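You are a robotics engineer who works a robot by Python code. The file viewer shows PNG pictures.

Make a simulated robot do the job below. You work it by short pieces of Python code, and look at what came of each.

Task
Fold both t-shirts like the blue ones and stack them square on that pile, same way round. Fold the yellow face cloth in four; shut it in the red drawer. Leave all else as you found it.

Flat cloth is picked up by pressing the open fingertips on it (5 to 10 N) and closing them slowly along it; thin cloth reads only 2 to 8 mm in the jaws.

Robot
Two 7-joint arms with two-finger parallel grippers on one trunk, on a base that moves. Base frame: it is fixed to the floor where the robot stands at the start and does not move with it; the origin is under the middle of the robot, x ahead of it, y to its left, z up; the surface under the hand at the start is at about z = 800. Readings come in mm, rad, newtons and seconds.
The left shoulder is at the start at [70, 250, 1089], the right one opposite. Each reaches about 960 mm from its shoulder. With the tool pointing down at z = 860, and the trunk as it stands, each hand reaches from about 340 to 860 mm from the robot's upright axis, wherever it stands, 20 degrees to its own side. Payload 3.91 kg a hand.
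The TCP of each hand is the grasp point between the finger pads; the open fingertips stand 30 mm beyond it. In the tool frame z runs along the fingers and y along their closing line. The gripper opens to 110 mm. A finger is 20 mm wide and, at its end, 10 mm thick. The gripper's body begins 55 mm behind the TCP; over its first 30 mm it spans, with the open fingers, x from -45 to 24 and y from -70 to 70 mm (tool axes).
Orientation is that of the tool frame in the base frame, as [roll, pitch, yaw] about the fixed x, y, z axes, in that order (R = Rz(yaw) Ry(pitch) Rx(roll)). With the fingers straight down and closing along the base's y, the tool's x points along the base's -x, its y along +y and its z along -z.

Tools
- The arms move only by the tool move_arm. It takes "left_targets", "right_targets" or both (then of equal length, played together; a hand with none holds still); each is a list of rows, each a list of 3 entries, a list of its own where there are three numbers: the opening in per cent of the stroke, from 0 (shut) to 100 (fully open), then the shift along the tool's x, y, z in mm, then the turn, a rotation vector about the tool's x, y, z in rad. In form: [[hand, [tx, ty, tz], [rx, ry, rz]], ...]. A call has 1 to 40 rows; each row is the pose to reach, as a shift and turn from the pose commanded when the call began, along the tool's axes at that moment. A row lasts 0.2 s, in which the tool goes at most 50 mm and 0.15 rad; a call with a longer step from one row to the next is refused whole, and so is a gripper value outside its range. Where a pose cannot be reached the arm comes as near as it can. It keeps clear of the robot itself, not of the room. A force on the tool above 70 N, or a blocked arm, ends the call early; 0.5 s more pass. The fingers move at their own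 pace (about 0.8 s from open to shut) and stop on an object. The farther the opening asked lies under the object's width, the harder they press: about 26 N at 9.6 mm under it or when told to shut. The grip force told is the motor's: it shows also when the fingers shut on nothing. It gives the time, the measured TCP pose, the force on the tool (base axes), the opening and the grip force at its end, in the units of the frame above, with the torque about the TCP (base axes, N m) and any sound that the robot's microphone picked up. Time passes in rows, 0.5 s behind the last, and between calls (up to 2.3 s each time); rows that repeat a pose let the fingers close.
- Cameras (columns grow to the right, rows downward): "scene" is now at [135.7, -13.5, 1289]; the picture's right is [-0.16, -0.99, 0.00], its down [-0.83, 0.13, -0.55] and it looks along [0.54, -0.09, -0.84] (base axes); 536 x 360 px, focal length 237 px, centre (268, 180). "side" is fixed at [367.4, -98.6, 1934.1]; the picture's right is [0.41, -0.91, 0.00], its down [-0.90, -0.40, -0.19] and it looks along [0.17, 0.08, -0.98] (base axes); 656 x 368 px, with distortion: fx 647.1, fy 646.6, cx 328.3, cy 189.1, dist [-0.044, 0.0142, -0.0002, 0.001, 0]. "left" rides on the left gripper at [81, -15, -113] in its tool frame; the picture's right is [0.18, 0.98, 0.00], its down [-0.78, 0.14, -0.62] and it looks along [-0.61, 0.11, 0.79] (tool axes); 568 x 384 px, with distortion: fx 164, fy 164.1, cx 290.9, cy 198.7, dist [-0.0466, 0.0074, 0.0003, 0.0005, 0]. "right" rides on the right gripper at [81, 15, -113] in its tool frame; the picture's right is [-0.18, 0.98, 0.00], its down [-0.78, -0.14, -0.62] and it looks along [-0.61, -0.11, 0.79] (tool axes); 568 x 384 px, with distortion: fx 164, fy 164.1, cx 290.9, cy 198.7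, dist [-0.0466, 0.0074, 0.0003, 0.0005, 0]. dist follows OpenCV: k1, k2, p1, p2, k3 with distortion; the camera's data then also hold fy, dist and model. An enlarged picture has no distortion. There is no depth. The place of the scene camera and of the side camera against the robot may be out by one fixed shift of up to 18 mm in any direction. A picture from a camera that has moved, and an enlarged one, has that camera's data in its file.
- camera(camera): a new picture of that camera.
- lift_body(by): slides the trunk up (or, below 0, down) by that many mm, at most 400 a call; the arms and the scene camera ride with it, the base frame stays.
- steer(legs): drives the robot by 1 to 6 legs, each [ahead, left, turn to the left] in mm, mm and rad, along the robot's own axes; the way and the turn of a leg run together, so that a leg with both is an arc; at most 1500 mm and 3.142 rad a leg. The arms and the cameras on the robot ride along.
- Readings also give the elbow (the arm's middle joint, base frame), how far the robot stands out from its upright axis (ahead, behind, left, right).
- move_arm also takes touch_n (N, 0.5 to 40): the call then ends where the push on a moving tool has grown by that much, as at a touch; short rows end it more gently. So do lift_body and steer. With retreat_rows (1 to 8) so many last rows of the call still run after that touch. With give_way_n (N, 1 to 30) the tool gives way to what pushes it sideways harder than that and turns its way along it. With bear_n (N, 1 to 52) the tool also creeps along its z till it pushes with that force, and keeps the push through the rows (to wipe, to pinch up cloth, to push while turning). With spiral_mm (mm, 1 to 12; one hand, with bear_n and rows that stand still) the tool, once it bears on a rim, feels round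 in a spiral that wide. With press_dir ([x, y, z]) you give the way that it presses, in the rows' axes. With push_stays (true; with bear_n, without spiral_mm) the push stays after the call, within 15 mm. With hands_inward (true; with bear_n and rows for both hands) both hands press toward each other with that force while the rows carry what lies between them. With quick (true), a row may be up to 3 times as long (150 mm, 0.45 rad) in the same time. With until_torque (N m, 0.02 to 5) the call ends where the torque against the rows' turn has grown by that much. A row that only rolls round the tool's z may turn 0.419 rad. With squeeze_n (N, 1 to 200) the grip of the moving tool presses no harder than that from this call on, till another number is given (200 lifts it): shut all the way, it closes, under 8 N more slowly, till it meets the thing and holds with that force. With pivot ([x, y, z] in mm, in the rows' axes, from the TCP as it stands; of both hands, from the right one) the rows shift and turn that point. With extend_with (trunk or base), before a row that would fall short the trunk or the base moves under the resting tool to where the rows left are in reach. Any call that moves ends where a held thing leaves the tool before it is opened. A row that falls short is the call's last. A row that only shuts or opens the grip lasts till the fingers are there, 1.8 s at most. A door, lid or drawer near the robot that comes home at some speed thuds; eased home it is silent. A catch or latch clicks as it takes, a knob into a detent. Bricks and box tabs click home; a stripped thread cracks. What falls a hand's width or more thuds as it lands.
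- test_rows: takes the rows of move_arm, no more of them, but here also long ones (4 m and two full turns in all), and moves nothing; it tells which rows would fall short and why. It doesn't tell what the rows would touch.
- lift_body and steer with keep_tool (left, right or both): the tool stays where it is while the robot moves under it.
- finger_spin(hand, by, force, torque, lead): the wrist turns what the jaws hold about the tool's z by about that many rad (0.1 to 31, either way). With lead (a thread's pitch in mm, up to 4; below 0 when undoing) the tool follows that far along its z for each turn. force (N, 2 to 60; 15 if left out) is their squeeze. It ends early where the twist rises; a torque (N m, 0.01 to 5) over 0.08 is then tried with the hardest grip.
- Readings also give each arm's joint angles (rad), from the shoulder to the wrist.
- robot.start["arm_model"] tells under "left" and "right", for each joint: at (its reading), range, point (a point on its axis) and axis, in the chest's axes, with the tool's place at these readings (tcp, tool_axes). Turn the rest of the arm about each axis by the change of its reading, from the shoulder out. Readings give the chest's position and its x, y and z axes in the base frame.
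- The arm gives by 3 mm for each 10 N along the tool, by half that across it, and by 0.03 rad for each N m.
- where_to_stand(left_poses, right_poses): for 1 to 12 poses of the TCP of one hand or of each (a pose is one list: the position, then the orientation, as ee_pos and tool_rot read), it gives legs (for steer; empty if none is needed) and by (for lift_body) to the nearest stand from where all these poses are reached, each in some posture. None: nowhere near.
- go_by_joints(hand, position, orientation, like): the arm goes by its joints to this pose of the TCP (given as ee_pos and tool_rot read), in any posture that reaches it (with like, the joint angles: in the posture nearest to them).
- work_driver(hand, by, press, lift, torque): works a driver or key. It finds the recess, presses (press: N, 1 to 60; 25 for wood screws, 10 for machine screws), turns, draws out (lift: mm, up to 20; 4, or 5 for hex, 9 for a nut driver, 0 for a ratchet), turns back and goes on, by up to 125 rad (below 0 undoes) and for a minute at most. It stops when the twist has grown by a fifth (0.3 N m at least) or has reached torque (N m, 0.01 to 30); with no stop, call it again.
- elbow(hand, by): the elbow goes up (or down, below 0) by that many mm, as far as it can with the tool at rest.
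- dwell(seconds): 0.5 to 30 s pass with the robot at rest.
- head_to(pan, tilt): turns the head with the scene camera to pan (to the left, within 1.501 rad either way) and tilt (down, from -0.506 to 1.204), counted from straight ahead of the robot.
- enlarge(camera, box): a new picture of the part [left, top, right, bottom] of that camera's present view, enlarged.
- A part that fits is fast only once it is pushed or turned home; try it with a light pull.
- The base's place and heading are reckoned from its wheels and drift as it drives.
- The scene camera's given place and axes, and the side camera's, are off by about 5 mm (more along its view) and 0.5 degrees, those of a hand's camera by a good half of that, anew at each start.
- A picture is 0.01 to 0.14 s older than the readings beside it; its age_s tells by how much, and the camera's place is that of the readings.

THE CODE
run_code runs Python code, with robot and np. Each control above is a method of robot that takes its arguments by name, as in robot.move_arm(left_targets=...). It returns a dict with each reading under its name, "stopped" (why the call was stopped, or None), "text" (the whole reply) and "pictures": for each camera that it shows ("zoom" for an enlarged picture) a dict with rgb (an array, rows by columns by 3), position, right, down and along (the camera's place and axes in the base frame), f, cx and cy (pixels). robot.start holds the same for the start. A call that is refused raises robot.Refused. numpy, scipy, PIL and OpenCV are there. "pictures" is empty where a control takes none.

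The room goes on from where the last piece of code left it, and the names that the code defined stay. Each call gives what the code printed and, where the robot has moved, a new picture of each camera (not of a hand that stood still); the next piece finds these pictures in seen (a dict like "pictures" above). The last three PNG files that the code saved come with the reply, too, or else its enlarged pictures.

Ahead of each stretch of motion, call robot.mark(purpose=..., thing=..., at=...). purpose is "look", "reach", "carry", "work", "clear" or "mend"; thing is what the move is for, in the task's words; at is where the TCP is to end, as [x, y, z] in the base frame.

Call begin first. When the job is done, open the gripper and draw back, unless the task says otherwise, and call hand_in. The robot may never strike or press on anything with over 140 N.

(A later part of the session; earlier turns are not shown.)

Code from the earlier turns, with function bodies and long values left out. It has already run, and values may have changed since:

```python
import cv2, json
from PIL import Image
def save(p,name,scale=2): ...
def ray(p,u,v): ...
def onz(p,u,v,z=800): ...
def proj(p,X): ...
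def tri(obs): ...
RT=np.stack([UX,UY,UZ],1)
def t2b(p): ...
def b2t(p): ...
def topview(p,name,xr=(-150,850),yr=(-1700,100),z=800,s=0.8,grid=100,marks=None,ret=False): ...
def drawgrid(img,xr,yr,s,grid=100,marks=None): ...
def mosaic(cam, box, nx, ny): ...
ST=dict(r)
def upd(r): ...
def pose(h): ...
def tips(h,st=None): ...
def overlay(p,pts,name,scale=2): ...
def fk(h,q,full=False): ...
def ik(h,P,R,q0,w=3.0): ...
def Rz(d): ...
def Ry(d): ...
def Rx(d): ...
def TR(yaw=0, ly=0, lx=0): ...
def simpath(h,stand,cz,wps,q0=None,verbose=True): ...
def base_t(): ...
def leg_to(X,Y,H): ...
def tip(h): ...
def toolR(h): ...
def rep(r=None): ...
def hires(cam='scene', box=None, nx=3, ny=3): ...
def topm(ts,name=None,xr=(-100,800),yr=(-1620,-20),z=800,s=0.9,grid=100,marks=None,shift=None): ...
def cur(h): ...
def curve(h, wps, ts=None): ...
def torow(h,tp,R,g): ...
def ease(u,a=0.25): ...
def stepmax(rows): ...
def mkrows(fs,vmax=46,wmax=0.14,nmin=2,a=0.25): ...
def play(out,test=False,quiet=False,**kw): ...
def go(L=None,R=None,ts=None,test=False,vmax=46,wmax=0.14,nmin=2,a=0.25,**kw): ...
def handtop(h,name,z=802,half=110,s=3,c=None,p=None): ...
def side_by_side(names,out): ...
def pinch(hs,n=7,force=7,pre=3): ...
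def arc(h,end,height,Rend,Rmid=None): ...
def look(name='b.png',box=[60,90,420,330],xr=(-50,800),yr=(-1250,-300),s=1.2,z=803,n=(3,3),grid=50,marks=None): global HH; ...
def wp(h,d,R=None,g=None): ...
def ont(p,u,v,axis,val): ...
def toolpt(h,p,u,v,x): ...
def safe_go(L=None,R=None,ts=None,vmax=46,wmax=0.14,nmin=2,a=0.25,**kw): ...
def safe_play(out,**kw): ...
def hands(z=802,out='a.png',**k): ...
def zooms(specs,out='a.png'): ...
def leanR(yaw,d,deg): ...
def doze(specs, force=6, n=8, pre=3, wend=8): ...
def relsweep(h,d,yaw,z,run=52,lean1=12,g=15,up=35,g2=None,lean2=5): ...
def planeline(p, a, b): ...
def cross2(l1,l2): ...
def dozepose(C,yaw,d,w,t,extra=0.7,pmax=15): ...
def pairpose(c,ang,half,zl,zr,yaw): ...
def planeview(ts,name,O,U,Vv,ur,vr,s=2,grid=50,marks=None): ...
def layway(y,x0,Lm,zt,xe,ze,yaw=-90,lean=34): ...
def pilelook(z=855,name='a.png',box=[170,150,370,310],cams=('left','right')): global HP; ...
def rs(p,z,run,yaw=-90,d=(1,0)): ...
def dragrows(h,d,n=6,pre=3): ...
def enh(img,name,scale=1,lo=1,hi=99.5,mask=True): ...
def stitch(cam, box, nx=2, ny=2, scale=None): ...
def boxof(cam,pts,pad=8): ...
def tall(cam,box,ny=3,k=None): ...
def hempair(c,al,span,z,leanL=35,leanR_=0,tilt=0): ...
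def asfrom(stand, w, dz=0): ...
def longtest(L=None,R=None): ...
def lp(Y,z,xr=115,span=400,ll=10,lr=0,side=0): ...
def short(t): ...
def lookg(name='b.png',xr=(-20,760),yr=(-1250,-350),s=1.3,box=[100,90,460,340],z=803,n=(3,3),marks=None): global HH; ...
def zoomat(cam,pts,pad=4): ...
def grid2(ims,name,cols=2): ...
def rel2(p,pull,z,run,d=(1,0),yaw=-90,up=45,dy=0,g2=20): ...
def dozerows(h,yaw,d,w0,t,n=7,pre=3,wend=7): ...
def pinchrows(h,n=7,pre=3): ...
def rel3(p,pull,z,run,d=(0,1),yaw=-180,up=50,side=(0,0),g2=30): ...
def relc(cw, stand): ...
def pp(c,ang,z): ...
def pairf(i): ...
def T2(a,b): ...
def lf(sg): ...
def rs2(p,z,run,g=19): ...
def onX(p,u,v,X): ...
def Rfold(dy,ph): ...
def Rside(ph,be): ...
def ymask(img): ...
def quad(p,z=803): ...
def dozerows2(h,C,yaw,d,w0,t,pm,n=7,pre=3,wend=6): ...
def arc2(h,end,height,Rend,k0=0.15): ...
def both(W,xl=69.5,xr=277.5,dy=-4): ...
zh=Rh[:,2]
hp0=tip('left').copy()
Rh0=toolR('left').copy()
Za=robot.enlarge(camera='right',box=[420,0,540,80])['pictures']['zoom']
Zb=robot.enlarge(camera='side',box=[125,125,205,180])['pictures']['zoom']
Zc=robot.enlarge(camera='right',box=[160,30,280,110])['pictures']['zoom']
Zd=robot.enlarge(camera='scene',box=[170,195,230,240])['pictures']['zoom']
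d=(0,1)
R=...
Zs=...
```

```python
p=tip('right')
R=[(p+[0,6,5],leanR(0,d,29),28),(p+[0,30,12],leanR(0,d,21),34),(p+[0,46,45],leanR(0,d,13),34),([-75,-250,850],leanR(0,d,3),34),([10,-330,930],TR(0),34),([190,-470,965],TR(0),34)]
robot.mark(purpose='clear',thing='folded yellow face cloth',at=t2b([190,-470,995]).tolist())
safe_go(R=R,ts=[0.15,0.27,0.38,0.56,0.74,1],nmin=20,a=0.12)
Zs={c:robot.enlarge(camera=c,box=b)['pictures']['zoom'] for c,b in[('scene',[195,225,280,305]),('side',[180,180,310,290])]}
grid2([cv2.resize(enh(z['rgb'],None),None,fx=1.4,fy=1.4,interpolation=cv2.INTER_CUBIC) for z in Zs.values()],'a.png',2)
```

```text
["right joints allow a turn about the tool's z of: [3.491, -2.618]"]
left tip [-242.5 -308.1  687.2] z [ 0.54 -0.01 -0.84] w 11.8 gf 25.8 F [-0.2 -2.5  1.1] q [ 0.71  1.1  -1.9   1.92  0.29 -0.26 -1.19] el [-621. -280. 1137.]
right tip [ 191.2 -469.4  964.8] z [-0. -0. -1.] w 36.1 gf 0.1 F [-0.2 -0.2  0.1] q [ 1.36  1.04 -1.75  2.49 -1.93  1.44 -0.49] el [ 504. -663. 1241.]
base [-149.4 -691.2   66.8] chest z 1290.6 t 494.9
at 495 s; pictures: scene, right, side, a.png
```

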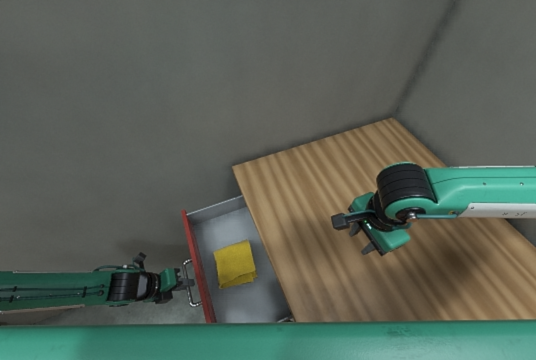

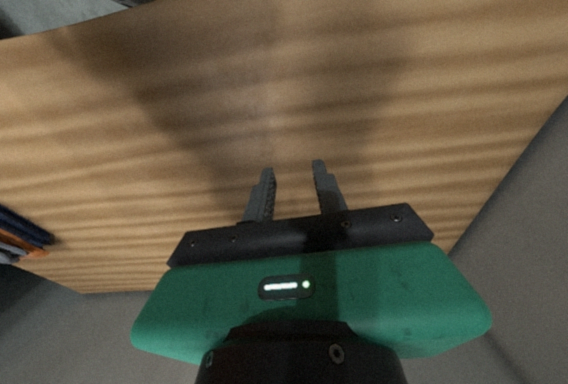

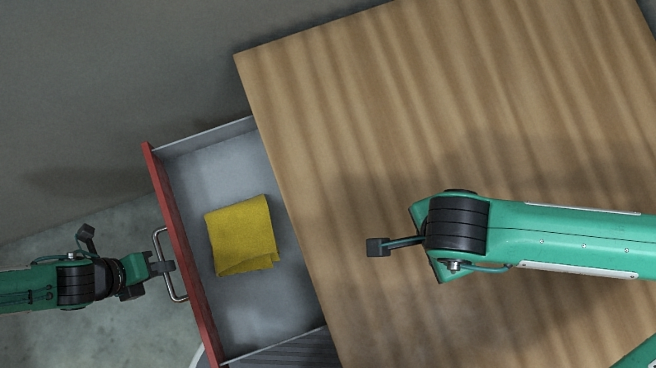

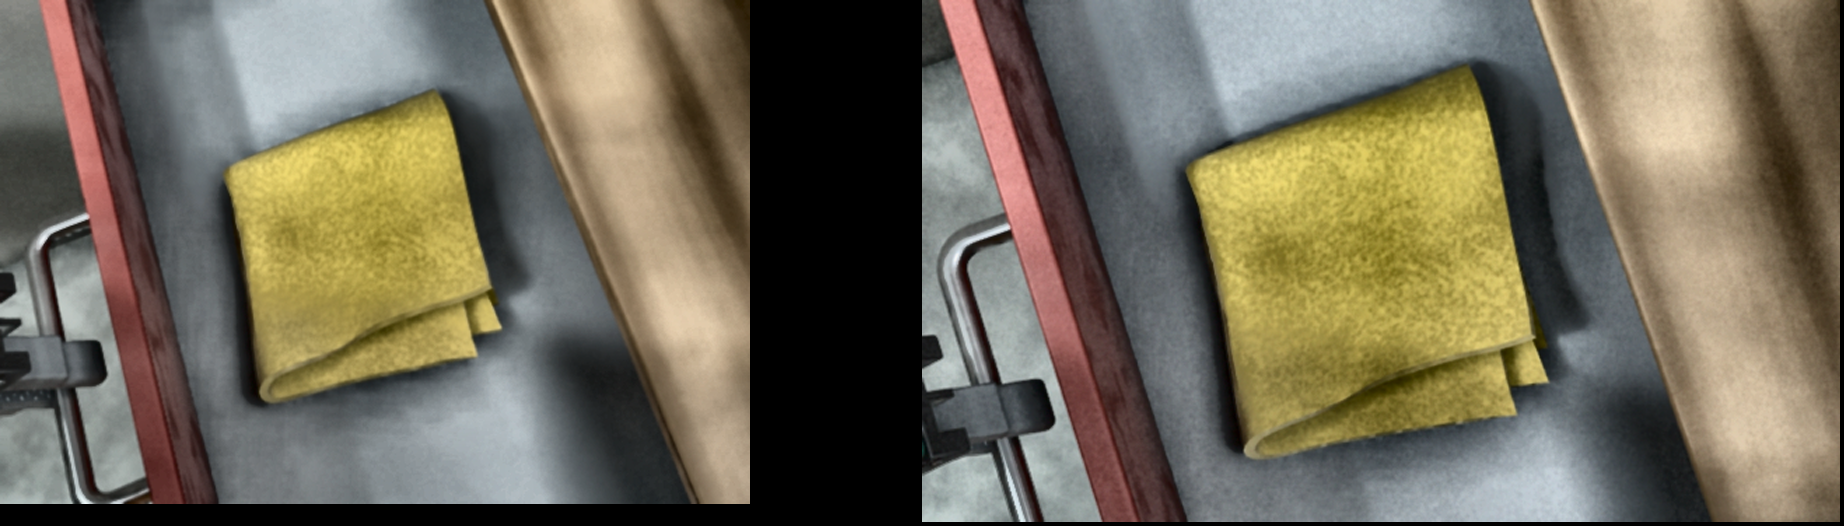

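```python
k=dict(xr=(-200,10),yr=(-420,-210),z=700,s=3.6)
ims=[drawgrid(enh(topm(mosaic(h,bx,2,2),None,**k),None),k['xr'],k['yr'],k['s'],20) for h,bx in(('side',[180,175,310,295]),('scene',[200,225,275,300]))]
Image.fromarray(np.hstack(ims)).save('a.png')
```

```text
at 495 s; pictures: a.png
```

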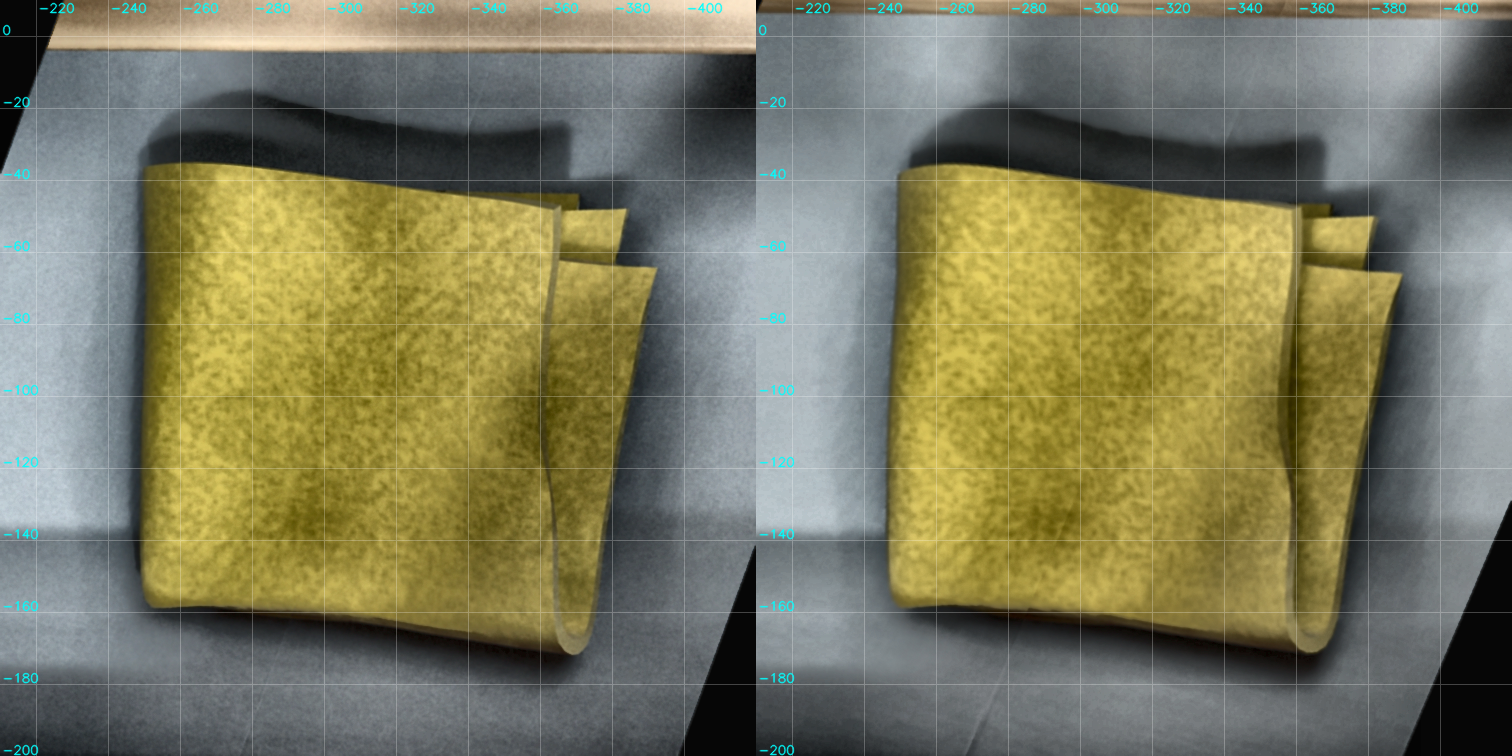

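```python
robot.mark(purpose='work',thing='red drawer',at=t2b(hp0-30*zh).tolist())
r=safe_go(L=[(hp0+[-14,0.3,0],Rh0,0)],nmin=15,a=0.3,give_way_n=14,quiet=True); print(r.get('stopped'),tip('left').round(1),(np.array(ST['left_wrist_force'])@RT).round(1))
p=tip('left'); Rn=toolR('left')
rows=[torow('left',p+np.array([hp0[0]+6-p[0],-0.4,0])*(i+1)/7,Rn,0) for i in range(7)]
r=play({'left':rows},touch_n=11); print(hp0.round(1))
zooms([('left',[220,20,520,240]),('side',[220,160,350,290]),('scene',[225,200,305,310])])
```

```text
None [ -36.9 -312.   686.8] [-2.1 -2.3  0.4]
STOPPED stopped in row 7 (left hand): the force on the tool changed by as much as was asked; the commanded pose now lies on the row's line, as far along as the tool got
["left joints allow a turn about the tool's z of: [3.142, -5.061]", 'heard: thud', "stopped in row 7 (left hand): the force on the tool changed by as much as was asked; the commanded pose now lies on the row's line, as far along as the tool got"]
left tip [ -22.4 -312.   687. ] z [ 0.54 -0.01 -0.84] w 11.8 gf 26.2 F [-4.  -2.4  0.7] q [ 0.79  0.62 -1.83  1.79  0.44 -0.58 -1.11] el [-457. -229. 1050.]
right tip [ 190.8 -469.7  965.2] z [-0. -0. -1.] w 36.1 gf 0.1 F [-0.1 -0.   0.1] q [ 1.36  1.04 -1.75  2.49 -1.93  1.44 -0.49] el [ 504. -661. 1241.]
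base [-149.3 -691.1   66.8] chest z 1290.5 t 500.4
[ -22.5 -312.2  686.9]
at 500 s; pictures: scene, left, side, a.png
```

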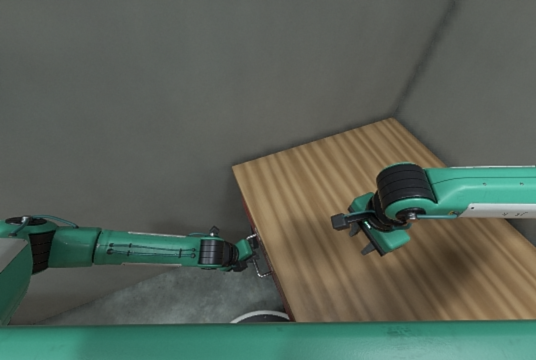

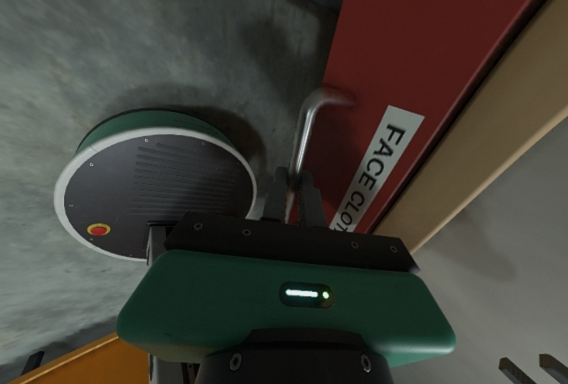

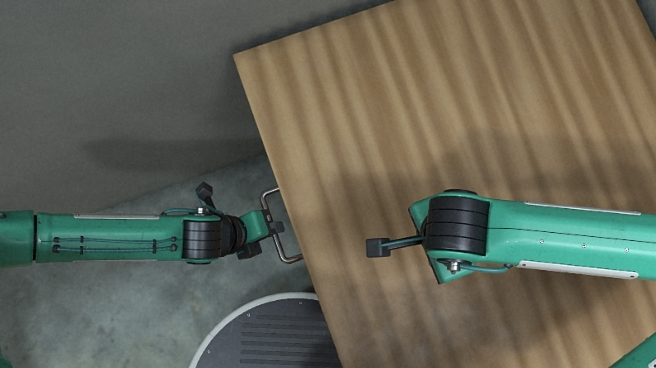

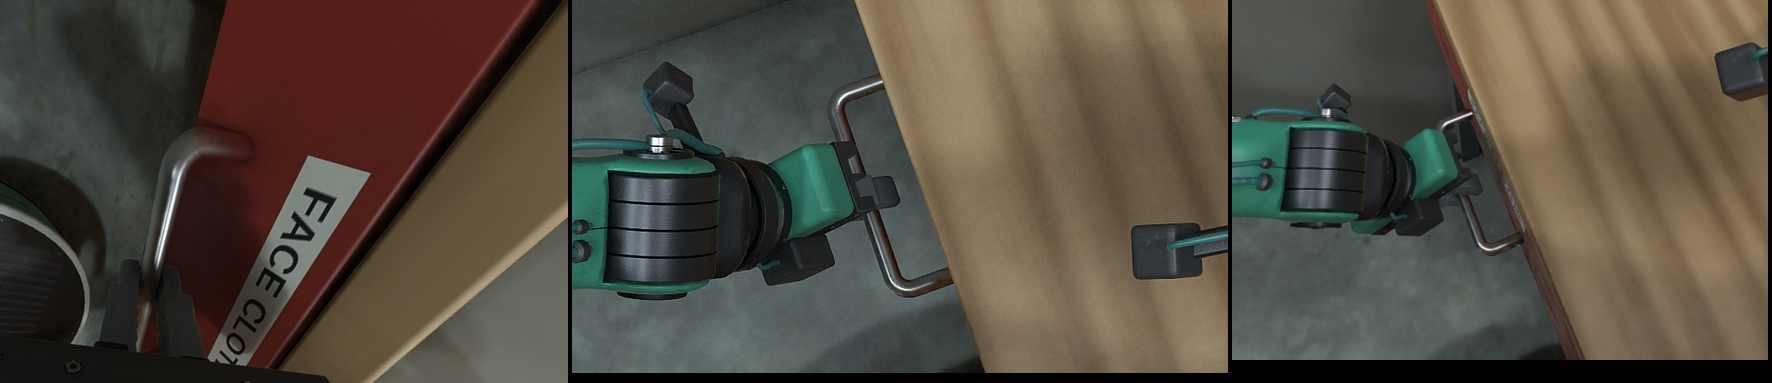

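```python
p=tip('left'); Rn=toolR('left'); zn=Rn[:,2]
L=[(p,Rn,28),(p-2*zn,Rn,29),(p-50*zn,Rn,29),([-130,-318,820],TR(-88,-22),45),([-185,-300,900],TR(-80,-10),60)]
robot.mark(purpose='clear',thing='red drawer',at=t2b([-190,-300,930]).tolist())
safe_go(L=L,ts=[0.16,0.26,0.48,0.76,1],nmin=13,a=0.15)
za=robot.enlarge(camera='side',box=[220,160,350,290])['pictures']['zoom']
zb=robot.enlarge(camera='left',box=[300,30,520,230])['pictures']['zoom']
robot.mark(purpose='look',thing='pile of t-shirts',at=t2b(tip('right')+[0,0,30]).tolist())
r=robot.head_to(pan=-1.5,tilt=0.75); upd(r)
grid2([np.asarray(z['rgb']).astype(np.uint8) for z in(za,zb)],'a.png',2)
print(proj(robot.camera(camera='scene')['pictures']['scene'],t2b(np.array([[230,-1385,870.],[60,-1250,800],[400,-1250,800],[60,-1520,870]]))))
```

```text
["left joints allow a turn about the tool's z of: [2.269, -4.887]"]
left tip [-187.1 -300.6  899.1] z [ 0.18  0.01 -0.98] w 67.0 gf 0.0 F [0.6 0.1 0.6] q [ 1.17  1.04 -1.8   2.42  0.93 -1.19 -1.07] el [-578. -214. 1202.]
right tip [ 190.9 -469.3  965. ] z [-0. -0. -1.] w 36.1 gf 0.1 F [-0.1 -0.1  0.1] q [ 1.36  1.04 -1.75  2.49 -1.93  1.44 -0.49] el [ 504. -661. 1241.]
base [-149.5 -691.1   66.8] chest z 1290.5 t 504.5
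[[443.57535712 223.16817452]
 [444.57501403 295.29908565]
 [371.23757129 209.48270914]
 [526.2992591  255.34875526]]
at 507 s; pictures: scene, left, side, a.png
```

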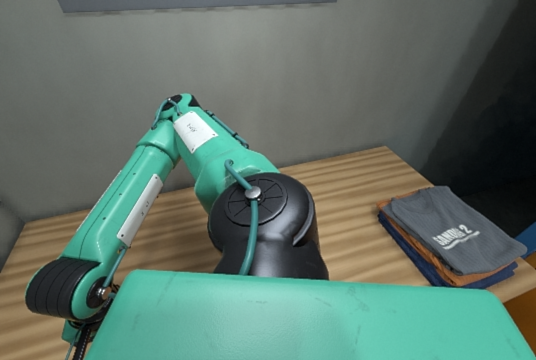

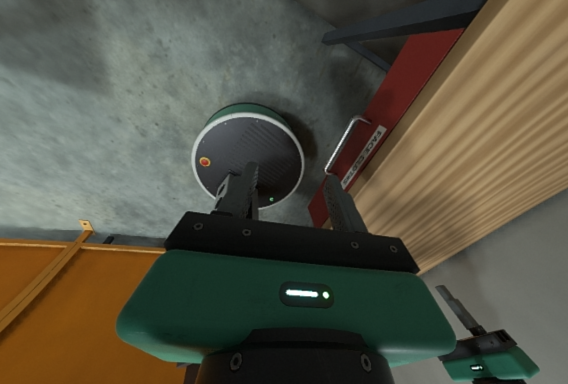

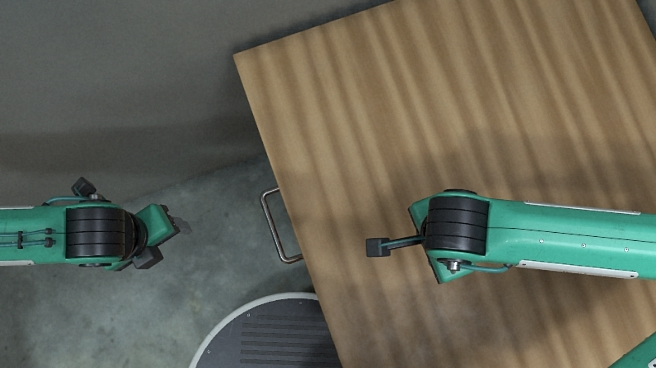

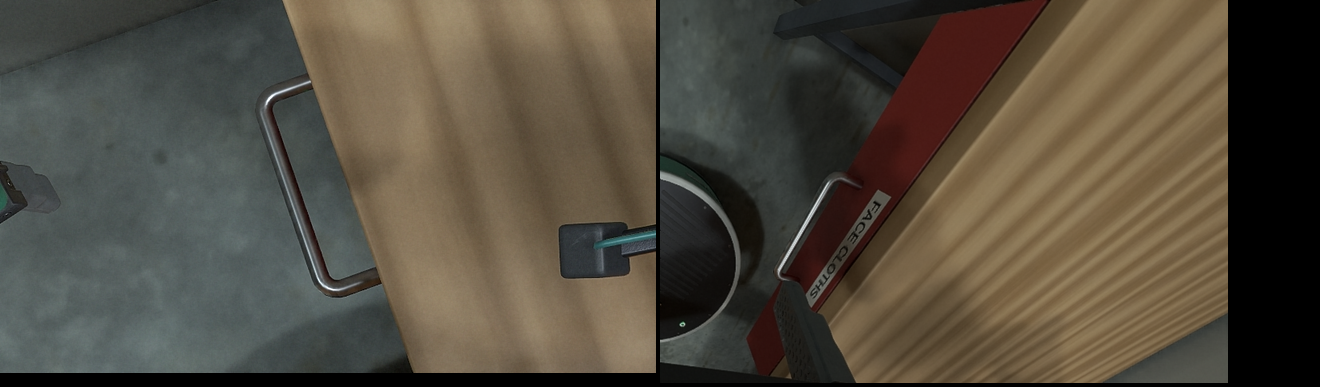

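```python
save(robot.enlarge(camera='scene',box=[365,175,536,305])['pictures']['zoom'],'a.png',1.8)
```

```text
at 507 s; pictures: a.png
```

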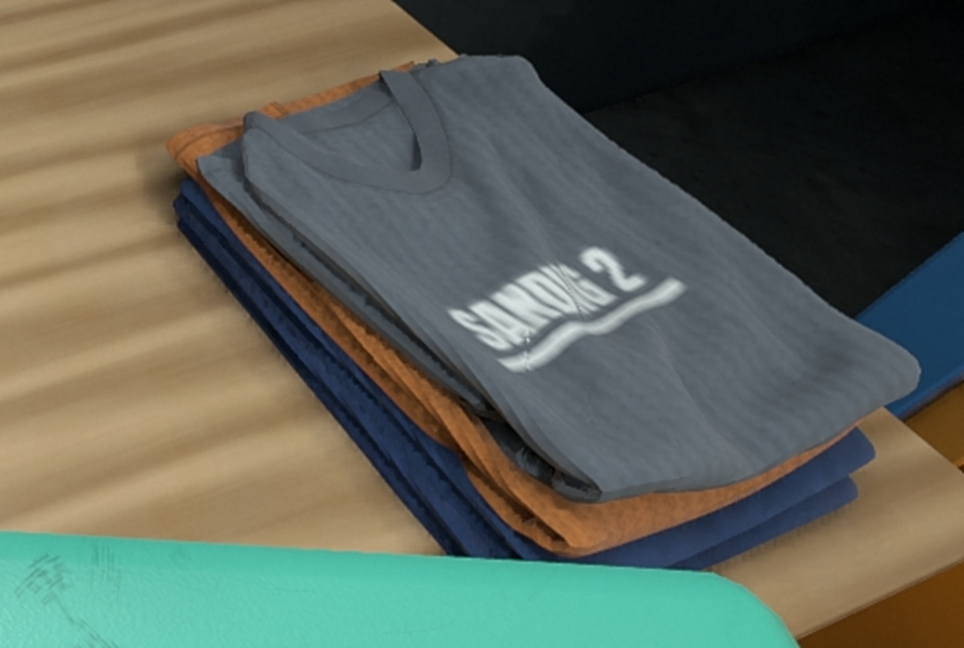

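Request:
hand_in()

```text
Handed in.
```

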